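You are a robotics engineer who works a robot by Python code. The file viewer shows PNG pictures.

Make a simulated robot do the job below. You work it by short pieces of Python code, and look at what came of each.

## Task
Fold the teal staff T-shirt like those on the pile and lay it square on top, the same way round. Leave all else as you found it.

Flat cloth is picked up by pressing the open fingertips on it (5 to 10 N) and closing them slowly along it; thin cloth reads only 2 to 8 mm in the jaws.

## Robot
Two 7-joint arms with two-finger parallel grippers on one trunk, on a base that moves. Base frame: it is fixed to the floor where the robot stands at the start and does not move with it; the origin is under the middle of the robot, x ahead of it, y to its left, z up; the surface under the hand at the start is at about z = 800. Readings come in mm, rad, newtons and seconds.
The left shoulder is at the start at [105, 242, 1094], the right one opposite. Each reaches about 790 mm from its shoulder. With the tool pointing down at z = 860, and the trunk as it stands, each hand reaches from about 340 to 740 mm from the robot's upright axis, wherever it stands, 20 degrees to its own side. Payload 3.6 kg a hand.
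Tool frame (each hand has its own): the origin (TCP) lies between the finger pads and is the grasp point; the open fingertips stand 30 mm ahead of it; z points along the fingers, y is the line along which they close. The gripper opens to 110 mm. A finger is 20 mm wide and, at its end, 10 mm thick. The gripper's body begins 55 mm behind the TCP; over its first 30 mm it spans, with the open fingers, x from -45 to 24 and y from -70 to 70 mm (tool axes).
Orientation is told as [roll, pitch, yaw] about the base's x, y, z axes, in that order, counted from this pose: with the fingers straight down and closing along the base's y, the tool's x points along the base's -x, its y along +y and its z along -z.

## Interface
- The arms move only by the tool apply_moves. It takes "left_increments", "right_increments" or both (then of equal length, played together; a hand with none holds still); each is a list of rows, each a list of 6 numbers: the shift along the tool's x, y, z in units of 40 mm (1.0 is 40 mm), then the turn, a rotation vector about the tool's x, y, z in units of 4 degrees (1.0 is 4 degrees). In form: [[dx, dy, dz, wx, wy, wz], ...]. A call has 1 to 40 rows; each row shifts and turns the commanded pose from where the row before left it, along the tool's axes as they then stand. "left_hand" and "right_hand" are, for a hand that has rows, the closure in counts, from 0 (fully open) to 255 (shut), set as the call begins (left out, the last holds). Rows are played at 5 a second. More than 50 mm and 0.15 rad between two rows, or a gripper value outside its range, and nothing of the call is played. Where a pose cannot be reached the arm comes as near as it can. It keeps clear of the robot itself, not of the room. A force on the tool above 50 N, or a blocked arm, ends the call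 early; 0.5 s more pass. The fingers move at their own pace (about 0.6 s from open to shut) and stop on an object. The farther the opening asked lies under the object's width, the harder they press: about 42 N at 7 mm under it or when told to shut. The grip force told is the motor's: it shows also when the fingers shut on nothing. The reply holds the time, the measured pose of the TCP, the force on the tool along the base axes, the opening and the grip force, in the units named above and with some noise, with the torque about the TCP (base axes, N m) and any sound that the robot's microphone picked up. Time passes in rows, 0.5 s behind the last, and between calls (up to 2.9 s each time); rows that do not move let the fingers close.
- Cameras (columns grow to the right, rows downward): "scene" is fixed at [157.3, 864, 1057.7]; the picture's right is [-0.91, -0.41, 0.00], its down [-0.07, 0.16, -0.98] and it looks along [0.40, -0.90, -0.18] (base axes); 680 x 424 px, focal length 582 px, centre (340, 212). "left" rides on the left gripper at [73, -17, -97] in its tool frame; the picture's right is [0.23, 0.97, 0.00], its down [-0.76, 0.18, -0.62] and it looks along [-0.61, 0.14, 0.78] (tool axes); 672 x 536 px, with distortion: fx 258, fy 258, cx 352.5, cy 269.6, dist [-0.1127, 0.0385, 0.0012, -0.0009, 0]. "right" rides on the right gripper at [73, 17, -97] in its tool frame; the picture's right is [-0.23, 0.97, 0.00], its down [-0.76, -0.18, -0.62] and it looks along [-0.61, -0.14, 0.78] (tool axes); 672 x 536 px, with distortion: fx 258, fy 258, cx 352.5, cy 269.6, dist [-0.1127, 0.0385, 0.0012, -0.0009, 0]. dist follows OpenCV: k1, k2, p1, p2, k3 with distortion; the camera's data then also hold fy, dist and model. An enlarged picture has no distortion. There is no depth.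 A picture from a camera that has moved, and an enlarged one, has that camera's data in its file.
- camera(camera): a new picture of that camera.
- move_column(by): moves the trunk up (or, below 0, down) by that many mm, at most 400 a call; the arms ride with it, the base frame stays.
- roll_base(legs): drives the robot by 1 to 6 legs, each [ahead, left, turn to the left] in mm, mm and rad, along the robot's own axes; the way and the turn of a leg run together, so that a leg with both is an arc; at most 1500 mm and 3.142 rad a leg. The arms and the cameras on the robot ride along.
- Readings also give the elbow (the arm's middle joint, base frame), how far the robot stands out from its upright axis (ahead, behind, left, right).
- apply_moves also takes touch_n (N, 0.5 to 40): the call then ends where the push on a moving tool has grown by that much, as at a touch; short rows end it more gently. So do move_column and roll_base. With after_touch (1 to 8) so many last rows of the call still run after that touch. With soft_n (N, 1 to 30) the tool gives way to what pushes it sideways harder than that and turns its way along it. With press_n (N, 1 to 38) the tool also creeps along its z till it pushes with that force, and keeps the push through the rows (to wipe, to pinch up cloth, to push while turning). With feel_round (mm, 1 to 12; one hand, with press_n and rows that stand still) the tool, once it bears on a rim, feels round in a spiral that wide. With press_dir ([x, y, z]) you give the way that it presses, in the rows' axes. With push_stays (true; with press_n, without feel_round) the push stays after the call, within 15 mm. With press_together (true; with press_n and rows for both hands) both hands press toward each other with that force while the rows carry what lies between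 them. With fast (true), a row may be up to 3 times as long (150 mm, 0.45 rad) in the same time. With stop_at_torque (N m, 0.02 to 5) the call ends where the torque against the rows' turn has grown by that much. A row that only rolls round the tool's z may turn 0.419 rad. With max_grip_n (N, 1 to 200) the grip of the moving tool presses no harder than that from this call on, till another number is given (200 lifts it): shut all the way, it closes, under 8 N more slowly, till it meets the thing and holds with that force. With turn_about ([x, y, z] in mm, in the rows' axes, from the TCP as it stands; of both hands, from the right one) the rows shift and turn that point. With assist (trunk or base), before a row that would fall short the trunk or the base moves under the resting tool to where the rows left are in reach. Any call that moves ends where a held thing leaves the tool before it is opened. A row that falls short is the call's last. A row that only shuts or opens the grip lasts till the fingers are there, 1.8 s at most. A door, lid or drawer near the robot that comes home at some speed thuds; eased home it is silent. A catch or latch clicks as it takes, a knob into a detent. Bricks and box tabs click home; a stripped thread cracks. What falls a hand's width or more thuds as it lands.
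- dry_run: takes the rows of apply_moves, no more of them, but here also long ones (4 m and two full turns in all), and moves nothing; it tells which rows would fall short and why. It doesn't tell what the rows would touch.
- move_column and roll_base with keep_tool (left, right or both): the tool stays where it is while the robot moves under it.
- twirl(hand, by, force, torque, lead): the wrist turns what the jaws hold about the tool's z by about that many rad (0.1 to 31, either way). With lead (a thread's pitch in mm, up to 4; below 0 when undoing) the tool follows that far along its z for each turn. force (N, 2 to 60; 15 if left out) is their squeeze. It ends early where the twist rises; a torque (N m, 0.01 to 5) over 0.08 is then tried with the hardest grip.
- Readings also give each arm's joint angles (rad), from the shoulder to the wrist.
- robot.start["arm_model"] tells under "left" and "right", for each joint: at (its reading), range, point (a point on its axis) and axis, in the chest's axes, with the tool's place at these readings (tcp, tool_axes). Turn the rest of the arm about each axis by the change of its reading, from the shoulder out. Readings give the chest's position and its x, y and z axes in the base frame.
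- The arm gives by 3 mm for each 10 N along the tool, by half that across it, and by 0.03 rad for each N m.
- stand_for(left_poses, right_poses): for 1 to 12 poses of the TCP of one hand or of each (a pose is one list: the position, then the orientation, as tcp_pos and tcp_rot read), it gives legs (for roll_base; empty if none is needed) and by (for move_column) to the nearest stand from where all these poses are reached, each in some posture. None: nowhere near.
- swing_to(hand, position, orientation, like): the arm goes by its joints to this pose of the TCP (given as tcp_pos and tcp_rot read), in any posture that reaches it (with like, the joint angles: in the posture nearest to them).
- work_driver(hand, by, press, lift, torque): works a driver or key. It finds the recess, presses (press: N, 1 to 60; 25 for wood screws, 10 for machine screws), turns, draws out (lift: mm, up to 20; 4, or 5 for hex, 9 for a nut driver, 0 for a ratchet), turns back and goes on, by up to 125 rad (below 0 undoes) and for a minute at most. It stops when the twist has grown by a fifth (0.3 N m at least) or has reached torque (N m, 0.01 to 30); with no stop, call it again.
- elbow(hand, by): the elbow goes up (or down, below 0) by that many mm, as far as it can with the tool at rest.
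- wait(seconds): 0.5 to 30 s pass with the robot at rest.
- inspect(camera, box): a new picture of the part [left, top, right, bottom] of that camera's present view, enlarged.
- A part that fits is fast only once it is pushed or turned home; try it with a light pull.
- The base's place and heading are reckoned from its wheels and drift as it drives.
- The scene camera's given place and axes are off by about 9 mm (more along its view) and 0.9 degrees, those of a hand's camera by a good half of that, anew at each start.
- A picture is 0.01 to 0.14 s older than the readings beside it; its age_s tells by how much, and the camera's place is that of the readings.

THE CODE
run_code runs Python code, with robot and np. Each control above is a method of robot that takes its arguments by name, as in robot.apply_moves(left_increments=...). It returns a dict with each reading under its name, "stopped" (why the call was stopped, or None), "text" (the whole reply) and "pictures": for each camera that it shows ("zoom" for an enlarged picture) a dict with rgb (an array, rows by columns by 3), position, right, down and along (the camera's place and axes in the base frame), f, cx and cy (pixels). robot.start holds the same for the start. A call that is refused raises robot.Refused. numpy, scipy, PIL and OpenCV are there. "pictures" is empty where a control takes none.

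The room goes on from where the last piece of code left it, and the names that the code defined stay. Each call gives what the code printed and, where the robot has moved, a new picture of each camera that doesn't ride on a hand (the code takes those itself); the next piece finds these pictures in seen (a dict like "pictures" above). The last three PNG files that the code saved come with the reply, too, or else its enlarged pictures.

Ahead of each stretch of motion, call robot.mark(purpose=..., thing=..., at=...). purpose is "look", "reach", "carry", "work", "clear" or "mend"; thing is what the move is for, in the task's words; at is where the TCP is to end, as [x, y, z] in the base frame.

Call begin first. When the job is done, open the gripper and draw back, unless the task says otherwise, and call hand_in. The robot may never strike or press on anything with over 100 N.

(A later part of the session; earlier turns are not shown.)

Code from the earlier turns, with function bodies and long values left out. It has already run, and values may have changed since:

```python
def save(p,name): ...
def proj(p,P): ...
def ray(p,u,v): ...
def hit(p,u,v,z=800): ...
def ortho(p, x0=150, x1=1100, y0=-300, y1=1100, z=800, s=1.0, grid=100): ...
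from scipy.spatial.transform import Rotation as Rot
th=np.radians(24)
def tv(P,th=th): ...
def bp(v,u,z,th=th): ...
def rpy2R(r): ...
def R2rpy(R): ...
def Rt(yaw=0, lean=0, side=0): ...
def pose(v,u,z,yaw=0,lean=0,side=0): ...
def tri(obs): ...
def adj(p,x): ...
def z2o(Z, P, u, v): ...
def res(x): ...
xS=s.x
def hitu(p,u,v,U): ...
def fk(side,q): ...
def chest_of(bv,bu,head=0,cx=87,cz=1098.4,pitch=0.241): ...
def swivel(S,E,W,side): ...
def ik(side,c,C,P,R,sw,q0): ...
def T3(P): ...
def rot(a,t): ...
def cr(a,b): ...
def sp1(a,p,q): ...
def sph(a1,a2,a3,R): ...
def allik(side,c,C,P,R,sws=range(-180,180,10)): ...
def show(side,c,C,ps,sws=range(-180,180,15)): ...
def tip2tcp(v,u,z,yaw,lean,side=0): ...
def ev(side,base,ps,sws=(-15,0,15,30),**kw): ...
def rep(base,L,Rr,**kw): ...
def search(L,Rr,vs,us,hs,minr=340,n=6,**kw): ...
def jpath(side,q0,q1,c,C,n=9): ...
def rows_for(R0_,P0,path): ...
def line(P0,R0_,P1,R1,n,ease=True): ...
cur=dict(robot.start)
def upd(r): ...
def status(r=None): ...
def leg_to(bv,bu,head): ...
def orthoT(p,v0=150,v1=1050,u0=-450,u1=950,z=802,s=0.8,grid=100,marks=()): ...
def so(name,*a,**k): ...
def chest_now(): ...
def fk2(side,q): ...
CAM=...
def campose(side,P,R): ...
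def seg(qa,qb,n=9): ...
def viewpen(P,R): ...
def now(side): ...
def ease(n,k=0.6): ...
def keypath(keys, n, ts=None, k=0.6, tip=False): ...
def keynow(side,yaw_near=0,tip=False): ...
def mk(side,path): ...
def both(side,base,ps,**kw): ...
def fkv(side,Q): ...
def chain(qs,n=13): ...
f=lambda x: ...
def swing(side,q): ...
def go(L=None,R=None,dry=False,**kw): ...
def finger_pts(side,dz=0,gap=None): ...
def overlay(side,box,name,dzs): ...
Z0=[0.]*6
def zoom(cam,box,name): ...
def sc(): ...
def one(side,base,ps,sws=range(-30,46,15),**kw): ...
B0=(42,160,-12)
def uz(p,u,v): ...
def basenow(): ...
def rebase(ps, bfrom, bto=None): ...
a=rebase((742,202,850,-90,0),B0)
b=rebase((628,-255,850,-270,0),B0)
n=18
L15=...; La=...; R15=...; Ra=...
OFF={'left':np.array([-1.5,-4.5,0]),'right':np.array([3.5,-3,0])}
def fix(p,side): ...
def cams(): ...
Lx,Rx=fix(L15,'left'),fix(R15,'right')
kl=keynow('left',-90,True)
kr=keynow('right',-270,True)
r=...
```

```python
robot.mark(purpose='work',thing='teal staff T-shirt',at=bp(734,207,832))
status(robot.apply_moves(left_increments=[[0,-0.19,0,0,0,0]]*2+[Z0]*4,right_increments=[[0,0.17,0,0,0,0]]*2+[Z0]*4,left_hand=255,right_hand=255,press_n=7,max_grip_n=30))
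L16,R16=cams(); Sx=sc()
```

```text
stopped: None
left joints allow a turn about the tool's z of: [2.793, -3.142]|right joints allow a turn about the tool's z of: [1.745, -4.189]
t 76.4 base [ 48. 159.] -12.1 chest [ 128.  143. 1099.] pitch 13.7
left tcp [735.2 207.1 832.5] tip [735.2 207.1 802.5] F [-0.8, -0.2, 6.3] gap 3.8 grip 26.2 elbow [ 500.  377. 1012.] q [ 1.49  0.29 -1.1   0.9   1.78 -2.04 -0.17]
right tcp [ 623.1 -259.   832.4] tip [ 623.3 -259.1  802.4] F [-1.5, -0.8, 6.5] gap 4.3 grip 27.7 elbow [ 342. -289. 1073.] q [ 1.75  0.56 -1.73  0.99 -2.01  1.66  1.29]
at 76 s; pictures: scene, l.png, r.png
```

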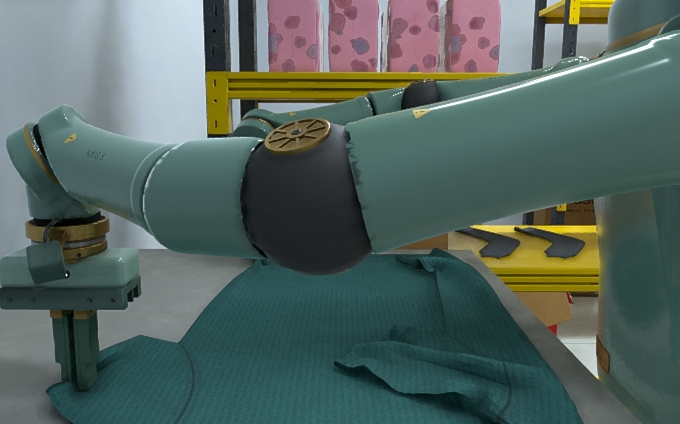

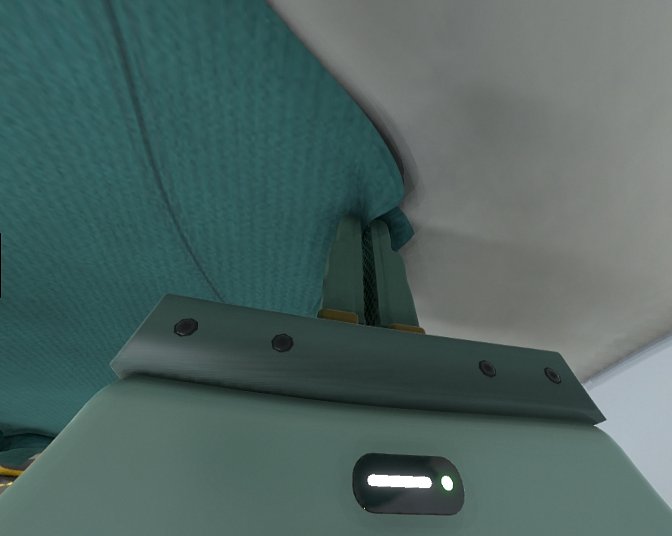

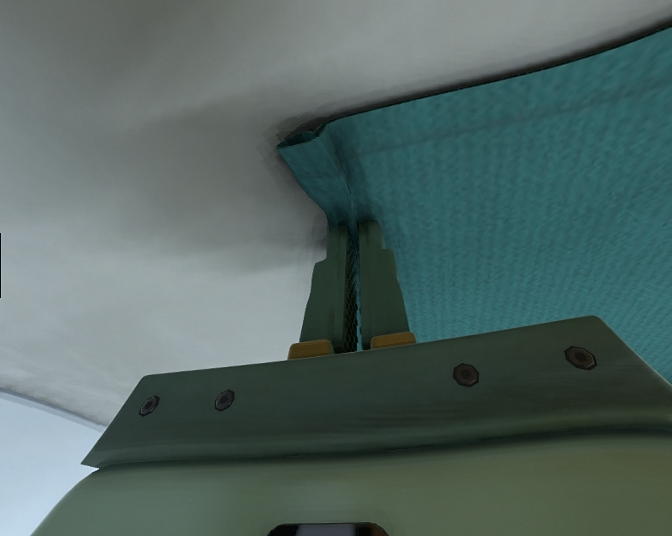

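```python
robot.mark(purpose='work',thing='teal staff T-shirt',at=bp(580,207,973))
kl=keynow('left',-90,True); kr=keynow('right',-270,True)
n=12
r=go(keypath([kl,(718,207,860,-90,4),(665,207,918,-90,12),(590,207,940,-90,22)],n,tip=True),keypath([kr,(615,-259,822,-270,1),(595,-259,837,-270,4),(567,-259,842,-270,8)],n,tip=True,ts=[0,.33,.66,1]))
if r:
    status(robot.roll_base(legs=[leg_to(-68,213,-6)],keep_tool='both'))
    L17,R17=cams()
```

```text
left max step mm 26 deg 2.6
right max step mm 9 deg 1.2
stopped: None
left joints allow a turn about the tool's z of: [4.014, -2.443]|right joints allow a turn about the tool's z of: [1.745, -4.538]
t 79.3 base [ 48. 159.] -12.1 chest [ 129.  144. 1098.] pitch 13.8
left tcp [580.  207.1 963.2] tip [590.9 207.1 935.3] F [-0.2, 1.7, -0.1] gap 3.2 grip 25.6 elbow [ 491.  492. 1079.] q [ 1.72  0.67 -1.31  2.08  2.03 -2.24  0.75]
right tcp [ 564.1 -260.9  870.2] tip [ 568.  -260.7  840.5] F [-0.4, 0.4, -1.2] gap 4.0 grip 26.3 elbow [ 271. -361. 1090.] q [ 1.81  0.87 -1.68  1.53 -2.1   1.59  1.56]
stopped: None
t 82.8 base [-68. 214.] -5.6 chest [  14.  207. 1099.] pitch 13.8
left tcp [578.9 210.8 963. ] tip [590.  210.9 935.1] F [0.4, -1.0, 0.4] gap 3.2 grip 25.2 elbow [ 370.  449. 1062.] q [ 1.67  0.2  -1.18  1.32  1.71 -2.13  0.24]
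right tcp [ 566.5 -255.8  869.8] tip [ 570.8 -255.8  840.1] F [-0.6, 0.5, -0.2] gap 4.0 grip 27.2 elbow [ 249. -231. 1084.] q [ 1.78  0.68 -1.67  0.81 -1.98  1.59  1.11]
at 83 s; pictures: scene, l.png, r.png
```

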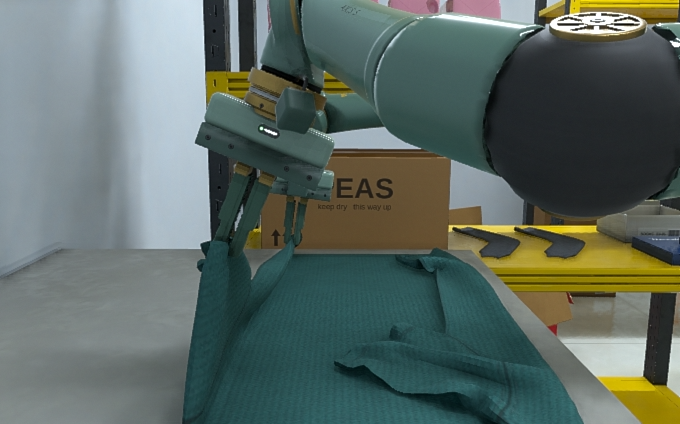

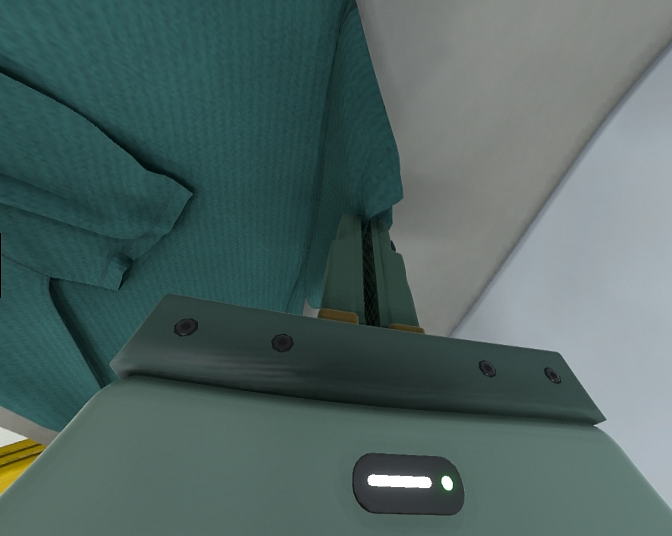

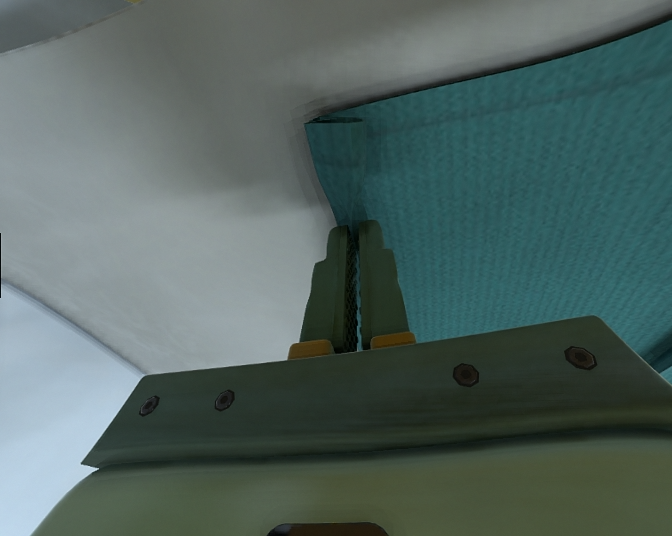

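```python
robot.mark(purpose='work',thing='teal staff T-shirt',at=bp(418,208,860))
kl=keynow('left',-90,True); kr=keynow('right',-270,True)
n=13
r=go(keypath([kl,(525,209,922,-90,34),(472,208,885,-90,45),(442,208,843,-90,53)],n,tip=True),keypath([kr,(556,-257,840,-270,20),(543,-258,835,-270,32),(534,-258,828,-270,43)],n,tip=True,ts=[0,.33,.66,1]))
if r:
    L18,R18=cams(); so('o1.png',L18,v0=220,v1=720,u0=-400,u1=450,z=806,s=1.2,grid=50); so('o2.png',R18,v0=220,v1=720,u0=-400,u1=450,z=806,s=1.2,grid=50)
```

```text
left max step mm 21 deg 3.2
right max step mm 7 deg 3.8
stopped: None
left joints allow a turn about the tool's z of: [4.538, -3.316]|right joints allow a turn about the tool's z of: [1.222, -5.411]
t 85.9 base [-68. 214.] -5.6 chest [  14.  207. 1099.] pitch 13.8
left tcp [418.4 207.6 863.9] tip [442.4 207.5 845.8] F [-0.1, 0.2, -0.5] gap 3.6 grip 24.9 elbow [345. 487. 984.] q [ 1.45  0.32 -1.66  2.16  1.19 -2.41  1.14]
right tcp [ 512.5 -258.5  848.6] tip [ 533.  -258.5  826.7] F [0.1, -0.3, -0.2] gap 3.9 grip 26.4 elbow [ 111. -328. 1050.] q [ 1.48  1.22 -1.47  1.66 -2.3   0.79  1.94]
at 86 s; pictures: scene, r.png, o1.png, o2.png
```

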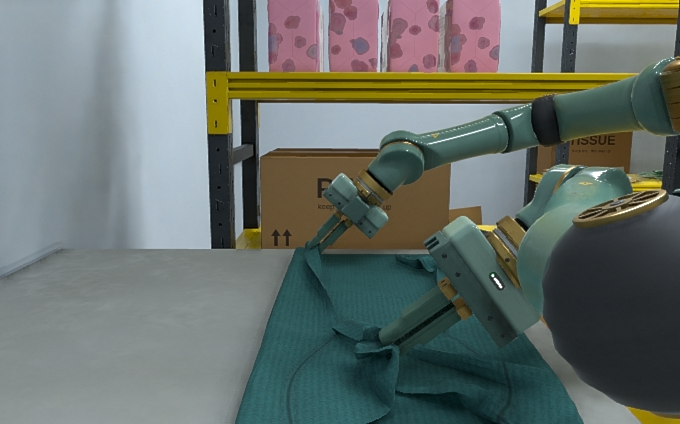

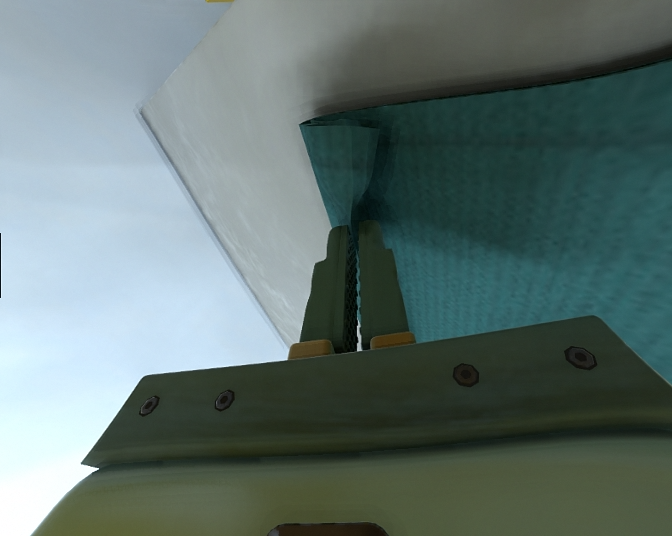

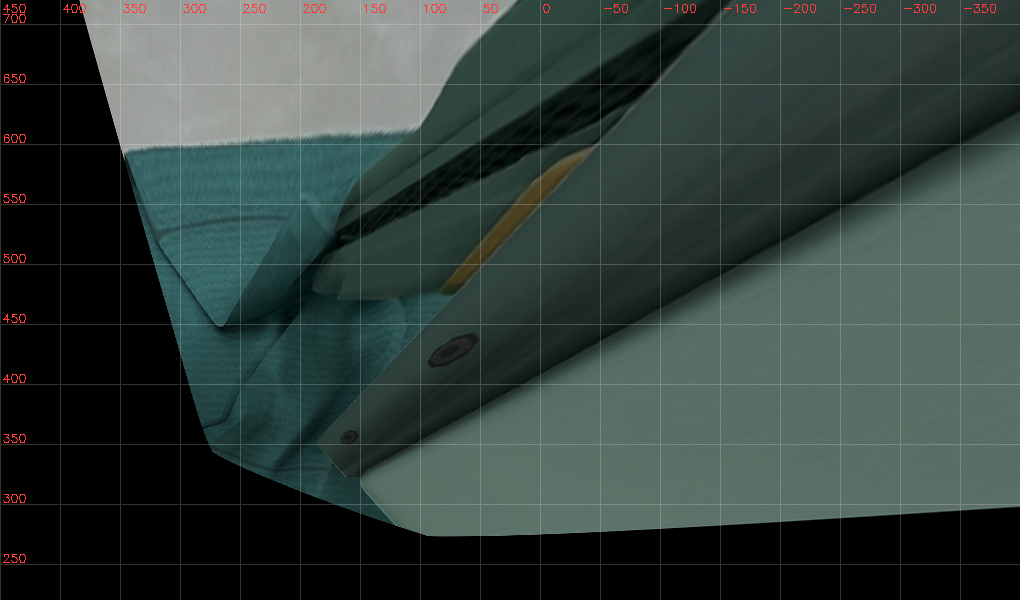

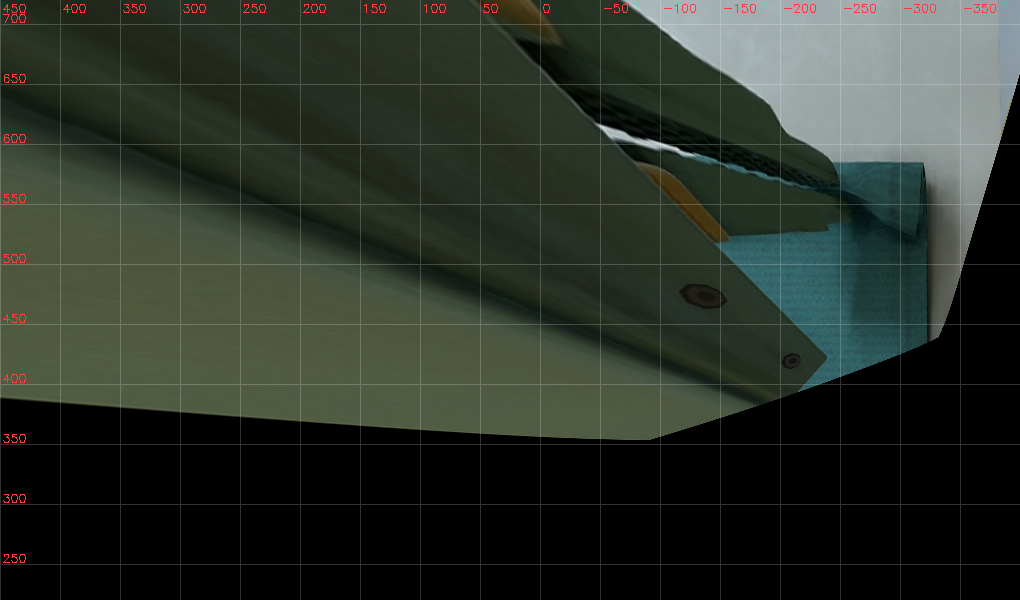

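```python
Zs=adj(zoom('scene',[220,220,600,424],'z.png'),xS); so('o1.png',Zs,v0=200,v1=650,u0=-380,u1=300,z=806,s=1.5,grid=50)
P,R=now('right'); print(proj(Zs,P+30*R[:,2])); P,R=now('left'); print(proj(Zs,P+30*R[:,2]))
```

```text
[166.52 110.49]
[297.72 284.78]
at 87 s; pictures: z.png, o1.png
```

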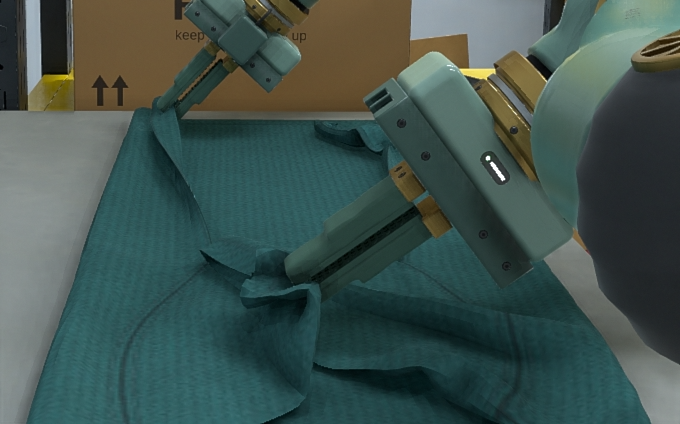

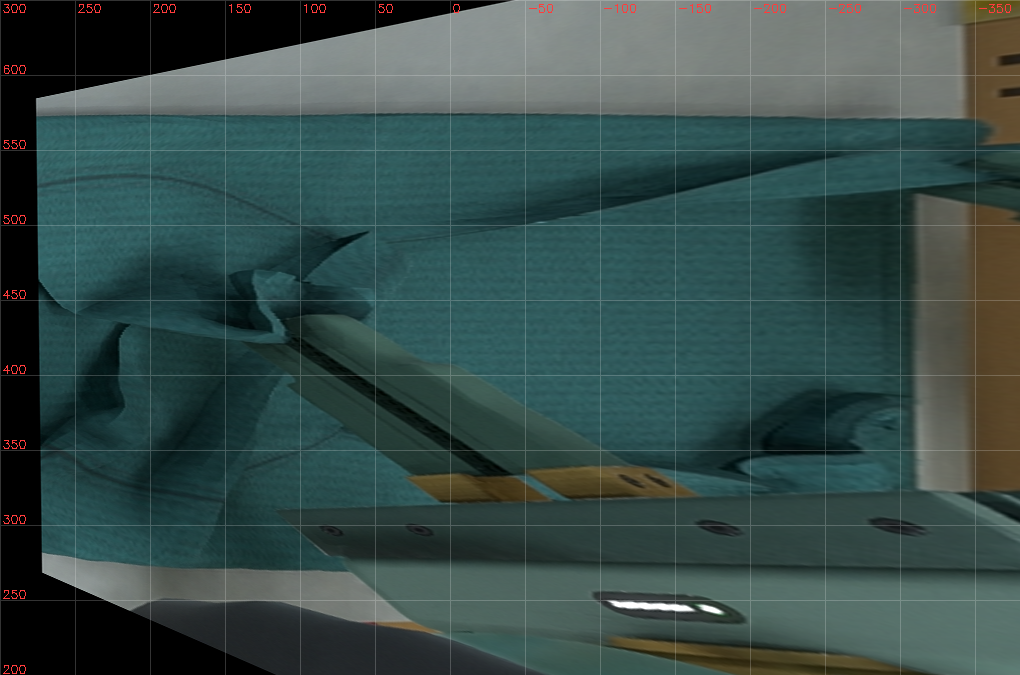

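```python
robot.mark(purpose='work',thing='teal staff T-shirt',at=bp(392,208,858))
kl=keynow('left',-90,True); kr=keynow('right',-270,True)
r=go(keypath([kl,(414,208,839,-90,51)],5,tip=True),keypath([kr,(507,-258,820,-270,45)],5,tip=True))
if r:
    Zs=adj(zoom('scene',[220,220,600,424],'z.png'),xS); so('o1.png',Zs,v0=200,v1=650,u0=-380,u1=300,z=806,s=1.5,grid=50)
```

```text
left max step mm 8 deg 0.5
right max step mm 7 deg 0.5
stopped: None
left joints allow a turn about the tool's z of: [4.538, -3.142]|right joints allow a turn about the tool's z of: [1.047, -5.585]
t 88.1 base [-68. 214.] -5.6 chest [  14.  207. 1099.] pitch 13.8
left tcp [390.7 208.2 855.9] tip [414.  208.2 837. ] F [0.7, 0.3, 0.2] gap 3.6 grip 25.2 elbow [343. 482. 970.] q [ 1.4   0.29 -1.66  2.21  1.31 -2.57  1.28]
right tcp [ 487.8 -257.   839.9] tip [ 509.  -257.1  818.7] F [-0.7, 0.9, -0.3] gap 3.9 grip 26.8 elbow [  84. -337. 1052.] q [ 1.41  1.29 -1.46  1.77 -2.4   0.73  2.06]
at 88 s; pictures: scene, z.png, o1.png
```

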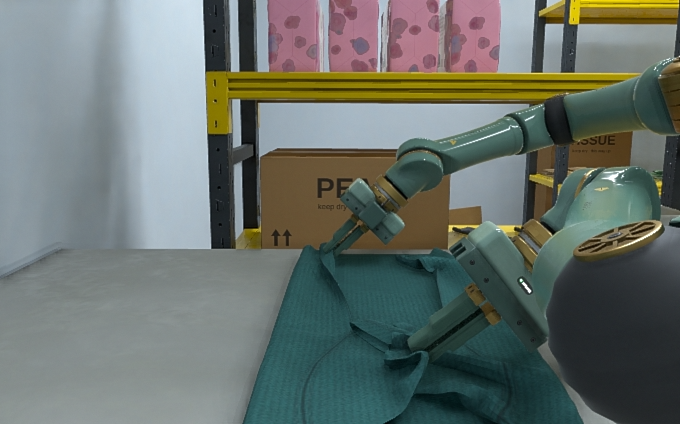

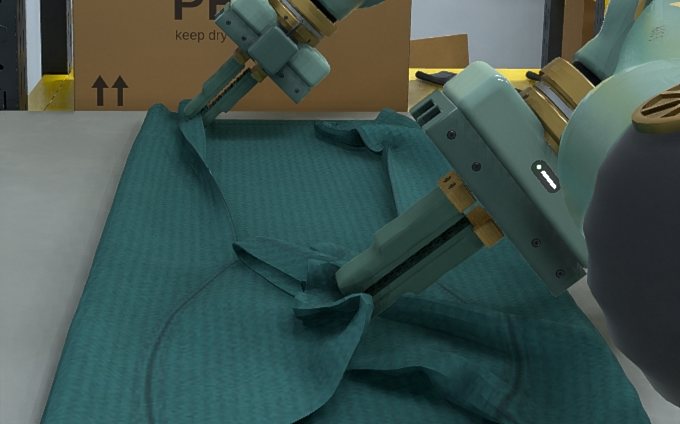

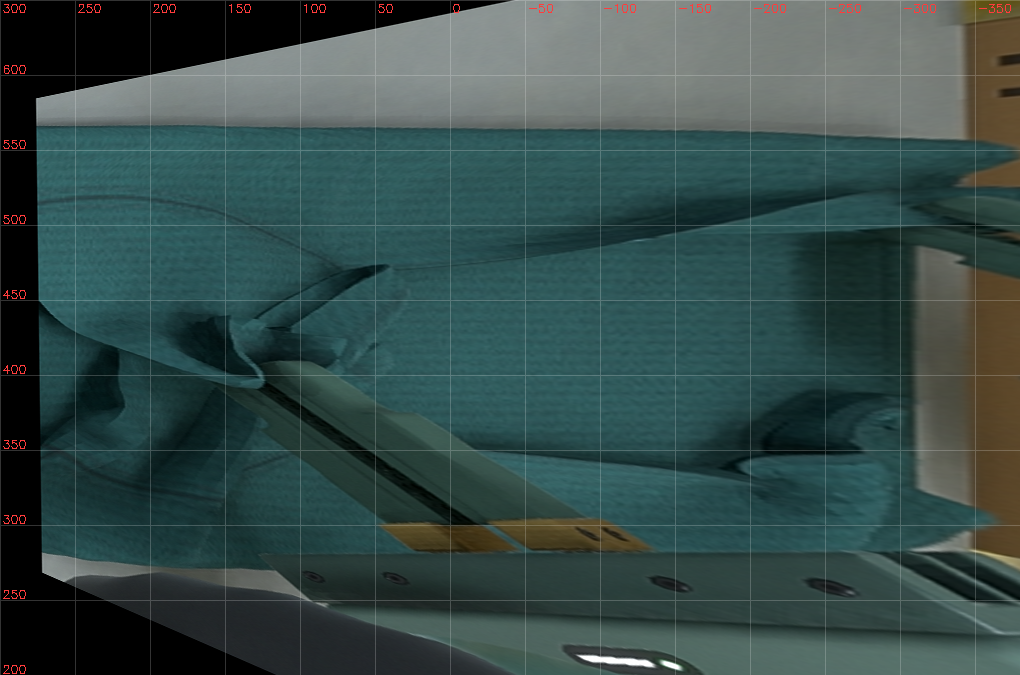

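```python
robot.mark(purpose='clear',thing='teal staff T-shirt',at=bp(355,208,895))
kl=keynow('left',-90,True); kr=keynow('right',-270,True)
r=go(keypath([kl,(404,208,840,-90,50),(380,208,872,-90,35)],6,tip=True),keypath([kr,(503,-257,821,-270,44),(490,-252,858,-270,28)],6,tip=True),left_hand=215,right_hand=215)
if r:
    L19,R19=cams(); Zs=adj(zoom('scene',[220,220,600,424],'z.png'),xS)
```

```text
left max step mm 11 deg 3.9
right max step mm 10 deg 4.0
stopped: None
left joints allow a turn about the tool's z of: [4.363, -1.745]|right joints allow a turn about the tool's z of: [1.396, -4.712]
t 89.9 base [-68. 214.] -5.6 chest [  14.  207. 1099.] pitch 13.8
left tcp [360.7 207.8 897.5] tip [377.9 207.7 872.9] F [-0.5, 0.0, -0.3] gap 17.4 grip 0.0 elbow [ 364.  470. 1043.] q [ 1.65  0.28 -1.59  2.26  1.78 -2.43  1.32]
right tcp [ 475.2 -252.4  887.7] tip [ 489.3 -252.3  861.2] F [1.0, 0.2, 0.1] gap 16.8 grip 0.1 elbow [ 107. -332. 1074.] q [ 1.64  1.24 -1.47  1.72 -2.18  1.25  1.66]
at 90 s; pictures: scene, l.png, r.png, z.png
```

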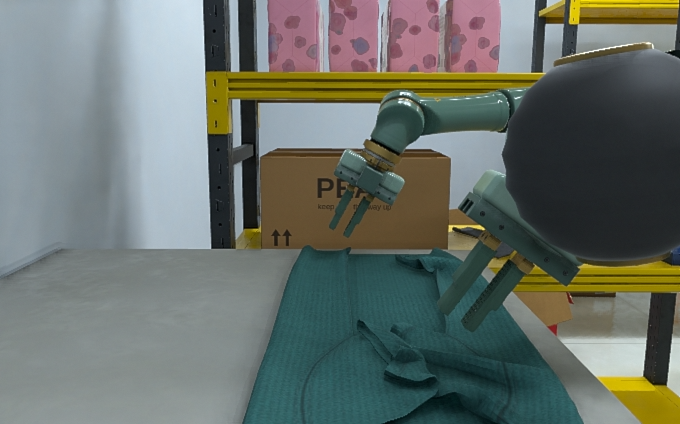

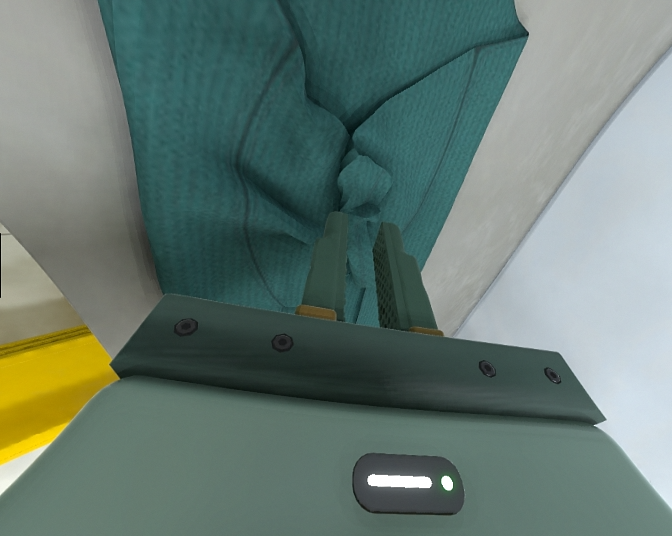

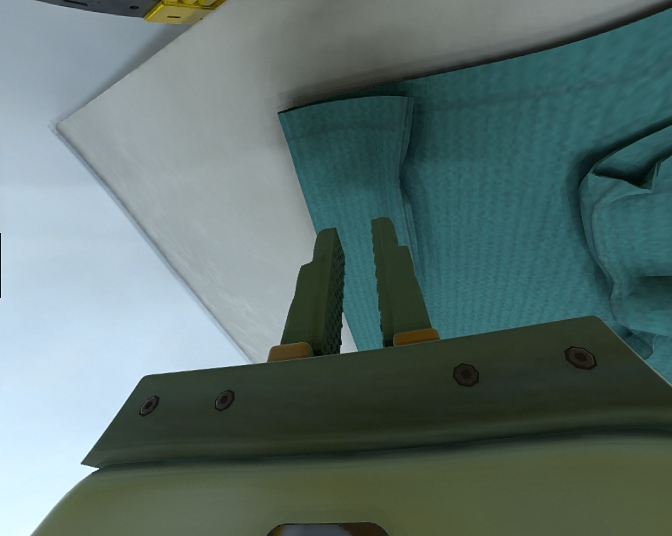

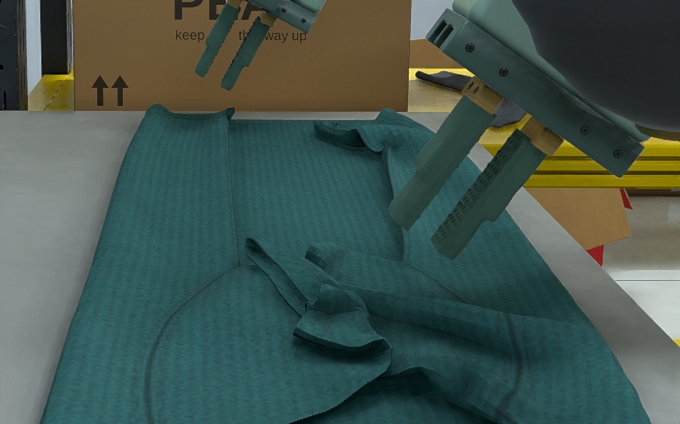

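```python
def ev2(side,base,ps,sws,**kw):
    c,C=chest_of(*base,**kw); P,R=tip2tcp(*ps); sol,d=allik(side,c,C,P,R,sws); sg=-1 if side=='left' else 1
    sol=[s for s in sol if s[1][5]*sg>0 and s[1][0]>0]
    if not sol: return -100-max(0,d-600),d
    us=[tv(s[3])[1] for s in sol]; mg=max(s[2] for s in sol)
    W=P-190*R[:,2]; r_=min(np.linalg.norm(tv(P)-base[:2]),np.linalg.norm(tv(W)-base[:2]))
    return min(598-d,(mg-0.05)*250,r_-290,min(us)+375,835-max(us)),d
def search2(L,Rr,vs,us,hs,n=8,**kw):
    out=[]
    for bv in vs:
        for bu in us:
            for h in hs:
                sc_=1e9
                for side,pp,sws in (('left',L,(-30,-10,15)),('right',Rr,(0,20,40))):
                    for ps in pp:
                        sc_=min(sc_,ev2(side,np.array((bv,bu,h)),ps,sws,**kw)[0])
                        if sc_<-20: break
                    if sc_<-20: break
                out.append((round(sc_),bv,bu,h))
    out.sort(reverse=True); print(out[:n]); return out[0][1:]
print('hem pinch')
L=[(528,-292,805,-180,0,0)]; Rr=[(308,-292,805,-180,0,0)]
b=search2(L,Rr,range(-120,41,40),range(0,301,30),range(-70,-19,10)); one('left',b,L[0]); one('right',b,Rr[0])
print('hem release')
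for sd in (-35,-45):
    L=[(528,308,835,-180,0,sd)]; Rr=[(308,308,835,-180,0,sd)]
    b=search2(L,Rr,range(-200,41,40),range(300,571,45),range(-50,11,10)); one('left',b,L[0]); one('right',b,Rr[0])
print('stack pinch')
L=[(326,325,810,-180,0,0)]; Rr=[(506,325,810,-180,0,0)]
b=search2(L,Rr,range(-200,41,40),range(50,451,50),range(0,61,10)); one('left',b,L[0]); one('right',b,Rr[0])
```

```text
hem pinch
[(53, 40, 150, -70), (53, 0, 150, -60), (52, 40, 120, -70), (51, 40, 180, -70), (49, -40, 120, -60), (44, 40, 180, -60), (35, 40, 150, -60), (34, 40, 210, -70)]
left (40, 150, -70) (528, -292, 805, -180, 0, 0) d 486 sw -30..45 best -15 mg 0.84 [ 1.41  0.8  -1.17  1.46  1.95 -2.02 -0.65] el u -6
right (40, 150, -70) (308, -292, 805, -180, 0, 0) d 532 sw -30..45 best 0 mg 0.26 [ 1.7  -0.14 -1.66  1.17 -2.19  1.76 -0.45] el u -292
hem release
[(84, -40, 570, -20), (82, -40, 570, -30), (81, -80, 525, -20), (76, -80, 435, -10), (71, -80, 570, -30), (70, -40, 525, -20), (68, -40, 525, -10), (61, -40, 480, -10)]
left (-40, 570, -20) (528, 308, 835, -180, 0, -35) d 512 sw -30..45 best 0 mg 0.68 [ 1.68  0.28 -1.63  1.31  1.87 -1.   -1.54] el u 710
right (-40, 570, -20) (308, 308, 835, -180, 0, -35) d 364 sw 15..45 best 30 mg 0.47 [ 2.09  0.11 -2.1   2.04 -2.22  1.98  0.85] el u 166
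[(69, -40, 570, -20), (69, -80, 480, -10), (66, -80, 570, -20), (63, -40, 525, -10), (61, -40, 390, 0), (60, -40, 525, -20), (59, -40, 435, 0), (58, -40, 480, 0)]
left (-40, 570, -20) (528, 308, 835, -180, 0, -45) d 498 sw -30..30 best 0 mg 0.76 [ 1.64  0.36 -1.64  1.39  1.83 -0.75 -1.67] el u 739
right (-40, 570, -20) (308, 308, 835, -180, 0, -45) d 381 sw 15..45 best 30 mg 0.40 [ 2.04  0.   -2.12  1.97 -2.36  2.21  0.77] el u 196
stack pinch
[(118, 0, 50, 40), (116, -40, 150, 30), (107, 40, 50, 50), (107, 40, 50, 40), (106, 0, 100, 40), (104, 0, 100, 30), (99, -40, 100, 40), (97, -40, 200, 20)]
left (0, 50, 40) (326, 325, 810, -180, 0, 0) d 406 sw -30..45 best 0 mg 0.65 [ 1.71  0.24 -1.67  1.86  2.   -1.79 -1.66] el u 537
right (0, 50, 40) (506, 325, 810, -180, 0, 0) d 480 sw -15..45 best 15 mg 0.68 [ 1.88  0.41 -1.89  1.49 -1.93  1.54  1.3 ] el u 36
at 90 s; pictures: none, as the robot has not moved
```

```python
Za=fix(zoom('left',[250,90,450,260],'z.png'),'left'); Zb=adj(zoom('scene',[330,305,480,424],'z2.png'),xS)
```

```text
at 90 s; pictures: z.png, z2.png
```

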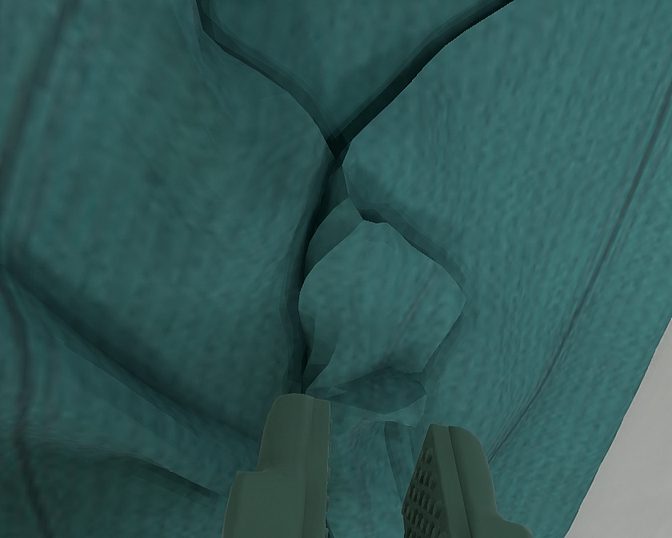

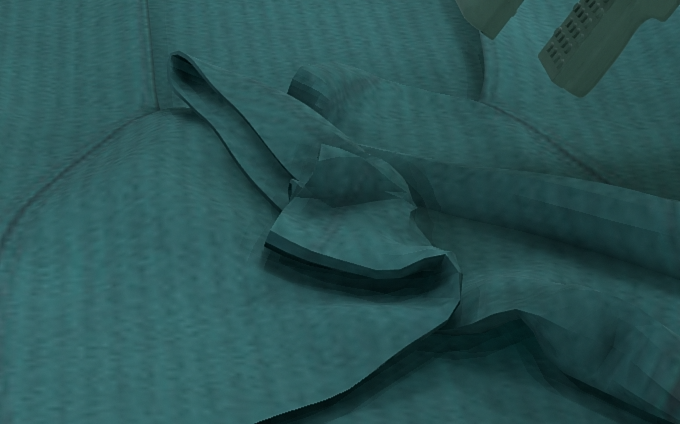

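```python
for nm,o in {'tip':[(Za,466,300),(Zb,268,235)],'bump':[(Za,425,376),(Zb,321,146)],'corner':[(Za,349,198),(Zb,445,251)],'cross':[(Za,340,150),(Zb,452,325)]}.items():
    X,e=tri(o); print(nm,T3(X),np.round(e,1))
print([T3(hit(Zb,176,52,z)) for z in (815,825,835)], T3(hit(Zb,160,108,807)))
```

```text
tip [444. 218. 826.] [0.2 0.2]
bump [427. 202. 840.] [3.4 3.4]
corner [400. 240. 830.] [3.4 3.4]
cross [401. 248. 817.] [0.2 0.2]
[array([463.,  54., 815.]), array([464.,  81., 825.]), array([465., 108., 835.])] [469.  84. 807.]
at 90 s; pictures: none, as the robot has not moved
```

```python
robot.mark(purpose='work',thing='teal staff T-shirt',at=bp(352,170,855))
kl=keynow('left',-90,True)
PL=keypath([kl,(440,203,872,-130,18),(478,196,850,-165,3),(478,195,821,-170,0)],12,tip=True,k=0.3)+keypath([(478,195,821,-170,0),(420,184,821,-170,0),(352,170,825,-170,0)],9,tip=True,k=0.2)
r=go(PL,None,left_hand=135)
if r:
    L20,_=cams(); Zb=adj(zoom('scene',[280,260,560,424],'z2.png'),xS)
```

```text
left max step mm 19 deg 10.0
Traceback (most recent call last):
  File "code62", line 4, in <module>
    r=go(PL,None,left_hand=135)
  File "code26", line 8, in go
    r=robot.apply_moves(**a,**kw); status(r); return r
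Refused: row 6 steps farther than a row can; nothing moved
at 90 s; pictures: scene
```

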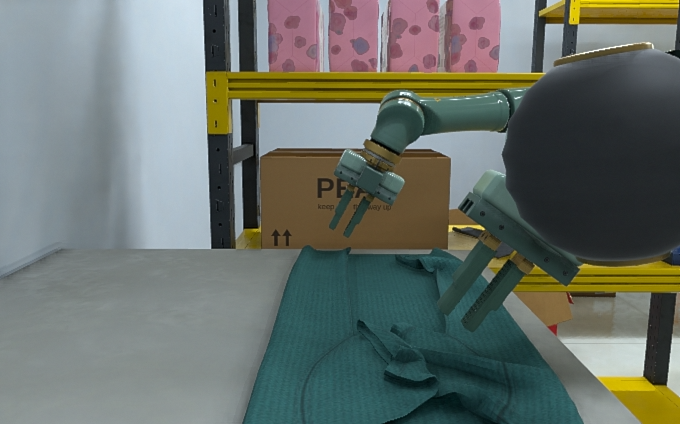

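```python
PL=keypath([kl,(440,203,872,-130,18),(478,196,850,-165,3),(478,195,821,-170,0)],16,tip=True,k=0.3)+keypath([(478,195,821,-170,0),(420,184,821,-170,0),(352,170,825,-170,0)],9,tip=True,k=0.2)
r=go(PL,None,left_hand=135)
if r:
    L20,_=cams(); Zb=adj(zoom('scene',[280,260,560,424],'z2.png'),xS)
```

```text
left max step mm 16 deg 7.6
stopped: None
left joints allow a turn about the tool's z of: [2.793, -4.712]
t 95.4 base [-68. 214.] -5.6 chest [  14.  207. 1099.] pitch 13.8
left tcp [353.5 169.  856.2] tip [353.5 169.  826.2] F [0.7, -1.1, 0.9] gap 51.5 grip 0.1 elbow [351. 450. 976.] q [ 1.4   0.2  -1.29  1.85  2.09 -2.35 -0.43]
right tcp [ 475.4 -252.6  887.3] tip [ 489.5 -252.6  860.8] F [0.5, 1.1, -0.5] gap 16.8 grip 0.1 elbow [ 107. -332. 1074.] q [ 1.64  1.24 -1.47  1.72 -2.18  1.25  1.66]
at 95 s; pictures: scene, l.png, r.png, z2.png
```

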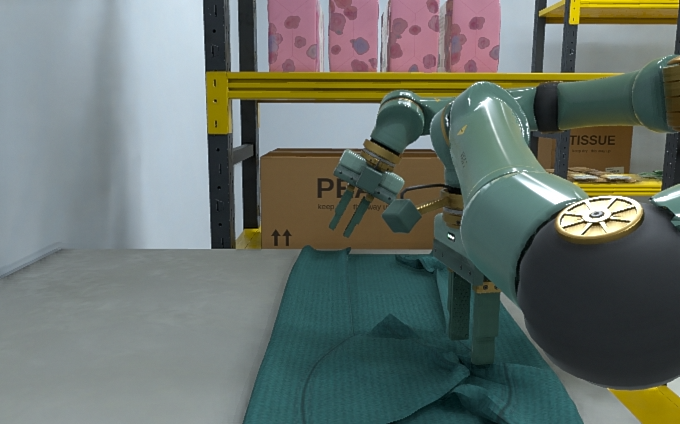

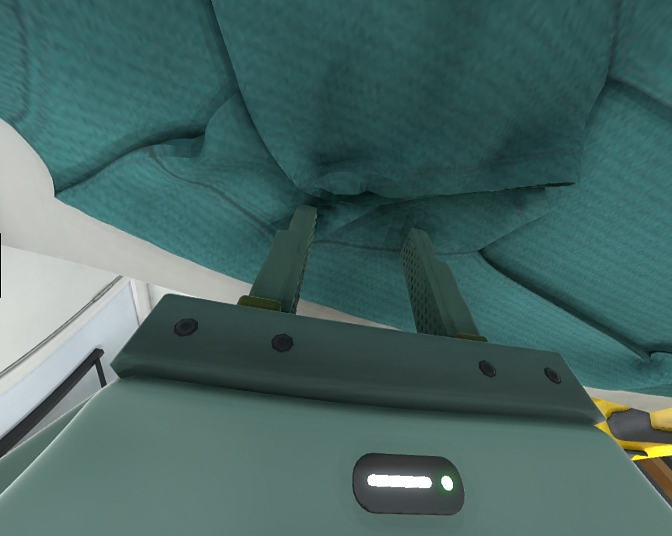

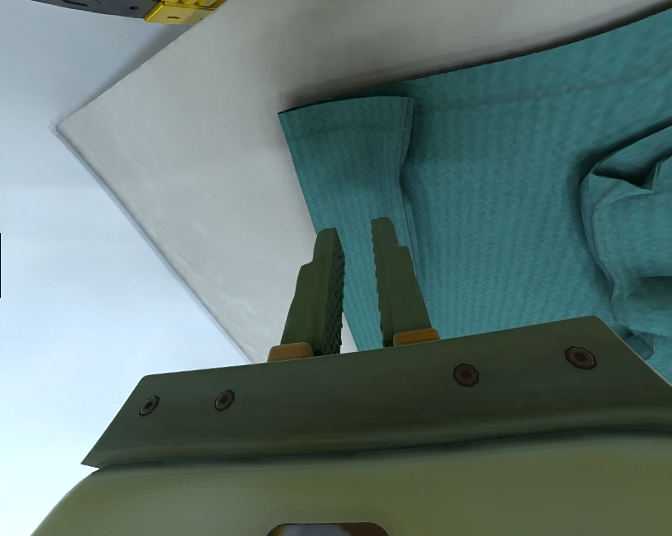

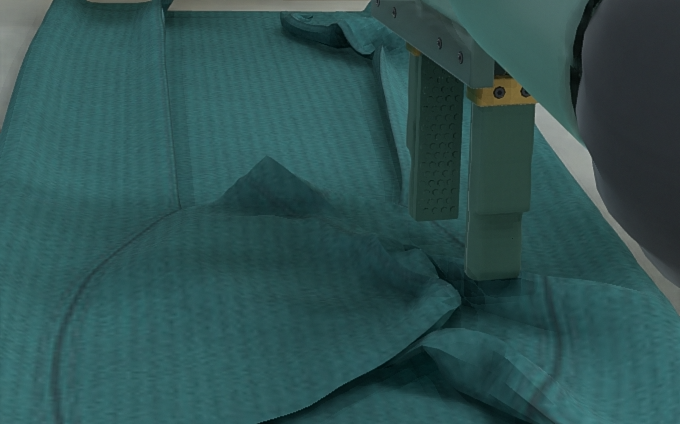

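```python
Pb=(0,145,-57)
a=rebase((526,-288,875,-180,0),Pb); b=rebase((312,-288,875,-180,0),Pb); print(np.round(a),np.round(b))
kl=keynow('left',-170,True); kr=keynow('right',-270,True)
n=24
robot.mark(purpose='reach',thing='teal staff T-shirt',at=bp(526,-288,905))
PL=keypath([kl,(kl[0]+12,kl[1]+10,862,-168,0),(kl[0]+110,kl[1]+110,880,-152,0),a],n,tip=True,ts=[0,0.12,0.45,1])
PR=keypath([kr,(480,-100,880,-220,16),b],n,tip=True)
r=go(PL,PR,left_hand=150,right_hand=150)
if r:
    L21,R21=cams(); so('o1.png',L21,v0=200,v1=700,u0=-400,u1=650,z=806,s=1.2,grid=50); so('o2.png',R21,v0=200,v1=700,u0=-400,u1=650,z=806,s=1.2,grid=50)
```

```text
[ 599.  355.  875. -129.   -0.    0.] [ 465.  188.  875. -129.   -0.    0.]
left max step mm 27 deg 3.1
right max step mm 25 deg 8.0
stopped: None
left joints allow a turn about the tool's z of: [2.443, -4.014]|right joints allow a turn about the tool's z of: [3.665, -2.618]
t 100.7 base [-68. 214.] -5.6 chest [  15.  207. 1098.] pitch 13.9
left tcp [599.4 355.2 902.9] tip [599.4 355.1 872.9] F [0.5, -1.2, -0.4] gap 45.5 grip 0.0 elbow [ 360.  505. 1030.] q [ 1.54  0.37 -1.    1.06  1.97 -2.33 -0.74]
right tcp [466.4 185.9 906.1] tip [466.3 185.8 876.1] F [-0.1, 0.1, -0.5] gap 45.2 grip 0.1 elbow [ 316.  -60. 1133.] q [ 1.96  0.07 -1.77  1.33 -1.91  1.72 -0.28]
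at 101 s; pictures: scene, r.png, o1.png, o2.png
```

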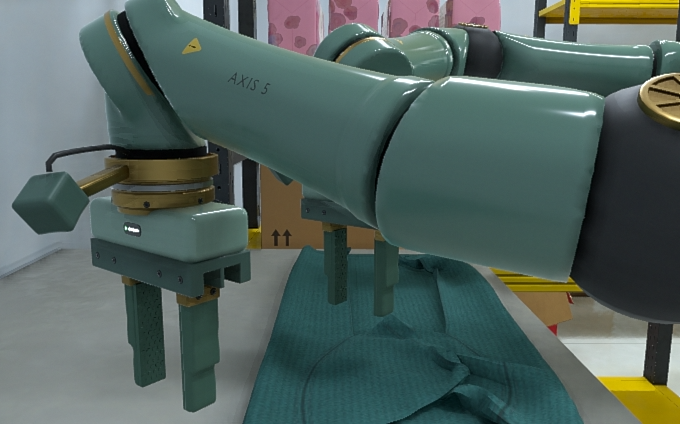

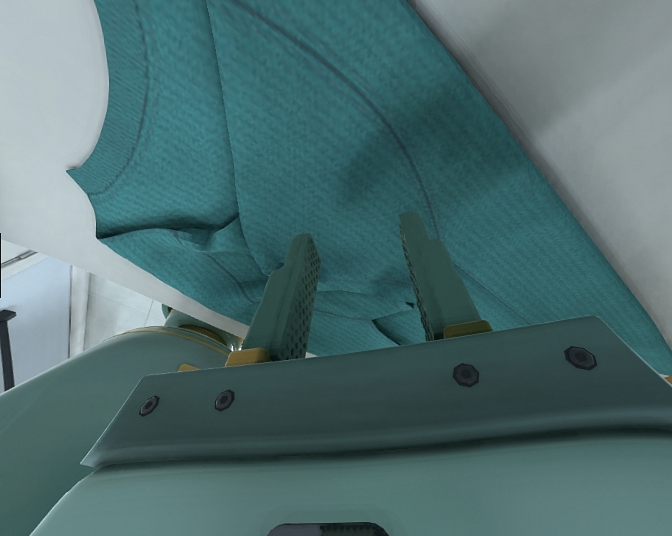

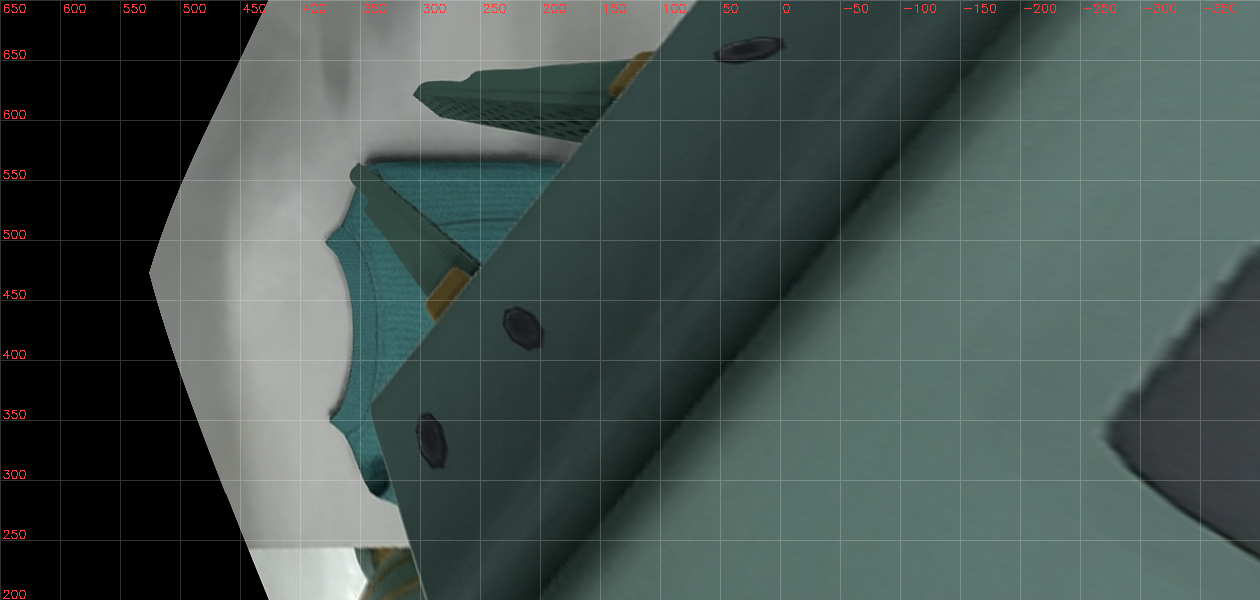

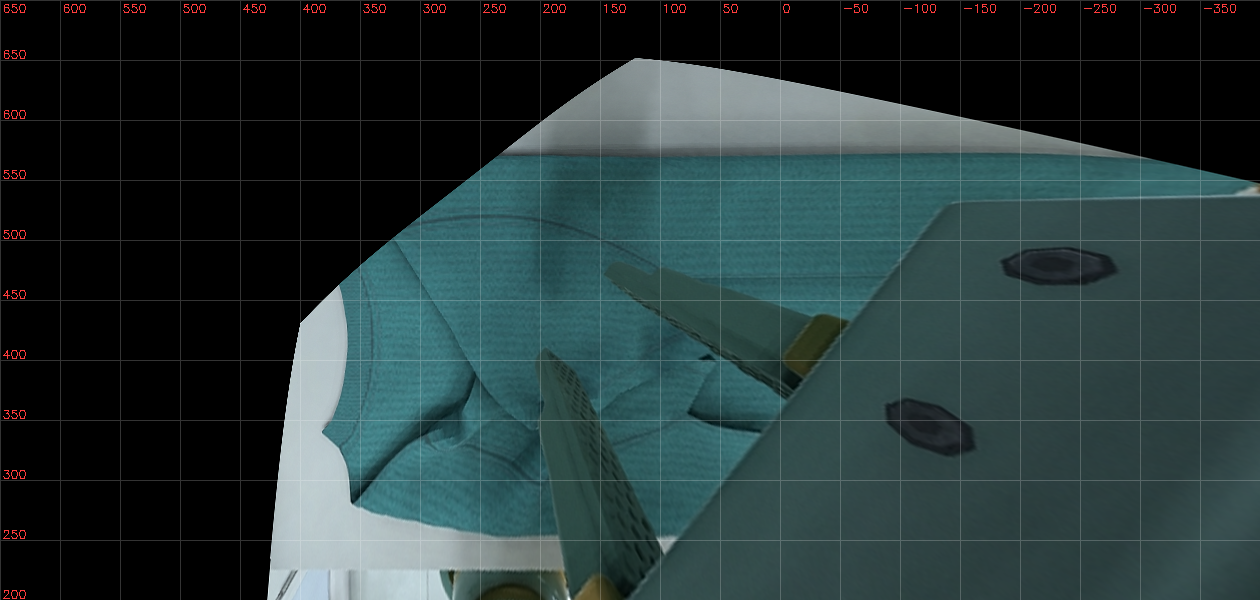

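```python
print(leg_to(*Pb))
status(robot.roll_base(legs=[leg_to(*Pb)]))
L22,R22=cams(); so('o1.png',L22,v0=220,v1=640,u0=-400,u1=-100,z=806,s=2,grid=20); so('o2.png',R22,v0=220,v1=640,u0=-400,u1=-100,z=806,s=2,grid=20)
```

```text
[97.275298799811, -24.901039188740093, -0.8969586531581288]
stopped: None
t 103.4 base [ -3. 148.] -56.5 chest [  45.   77. 1097.] pitch 13.9
left tcp [ 530.  -282.1  902.6] tip [ 529.8 -282.2  872.6] F [0.7, 0.0, 0.1] gap 45.5 grip 0.1 elbow [ 493.   -2. 1029.] q [ 1.55  0.37 -1.    1.06  1.97 -2.33 -0.74]
right tcp [ 314.4 -286.9  904.9] tip [ 314.3 -286.8  874.9] F [0.0, -0.1, -1.1] gap 45.2 grip 0.1 elbow [  32. -329. 1133.] q [ 1.96  0.07 -1.76  1.33 -1.91  1.72 -0.28]
at 103 s; pictures: scene, r.png, o1.png, o2.png
```

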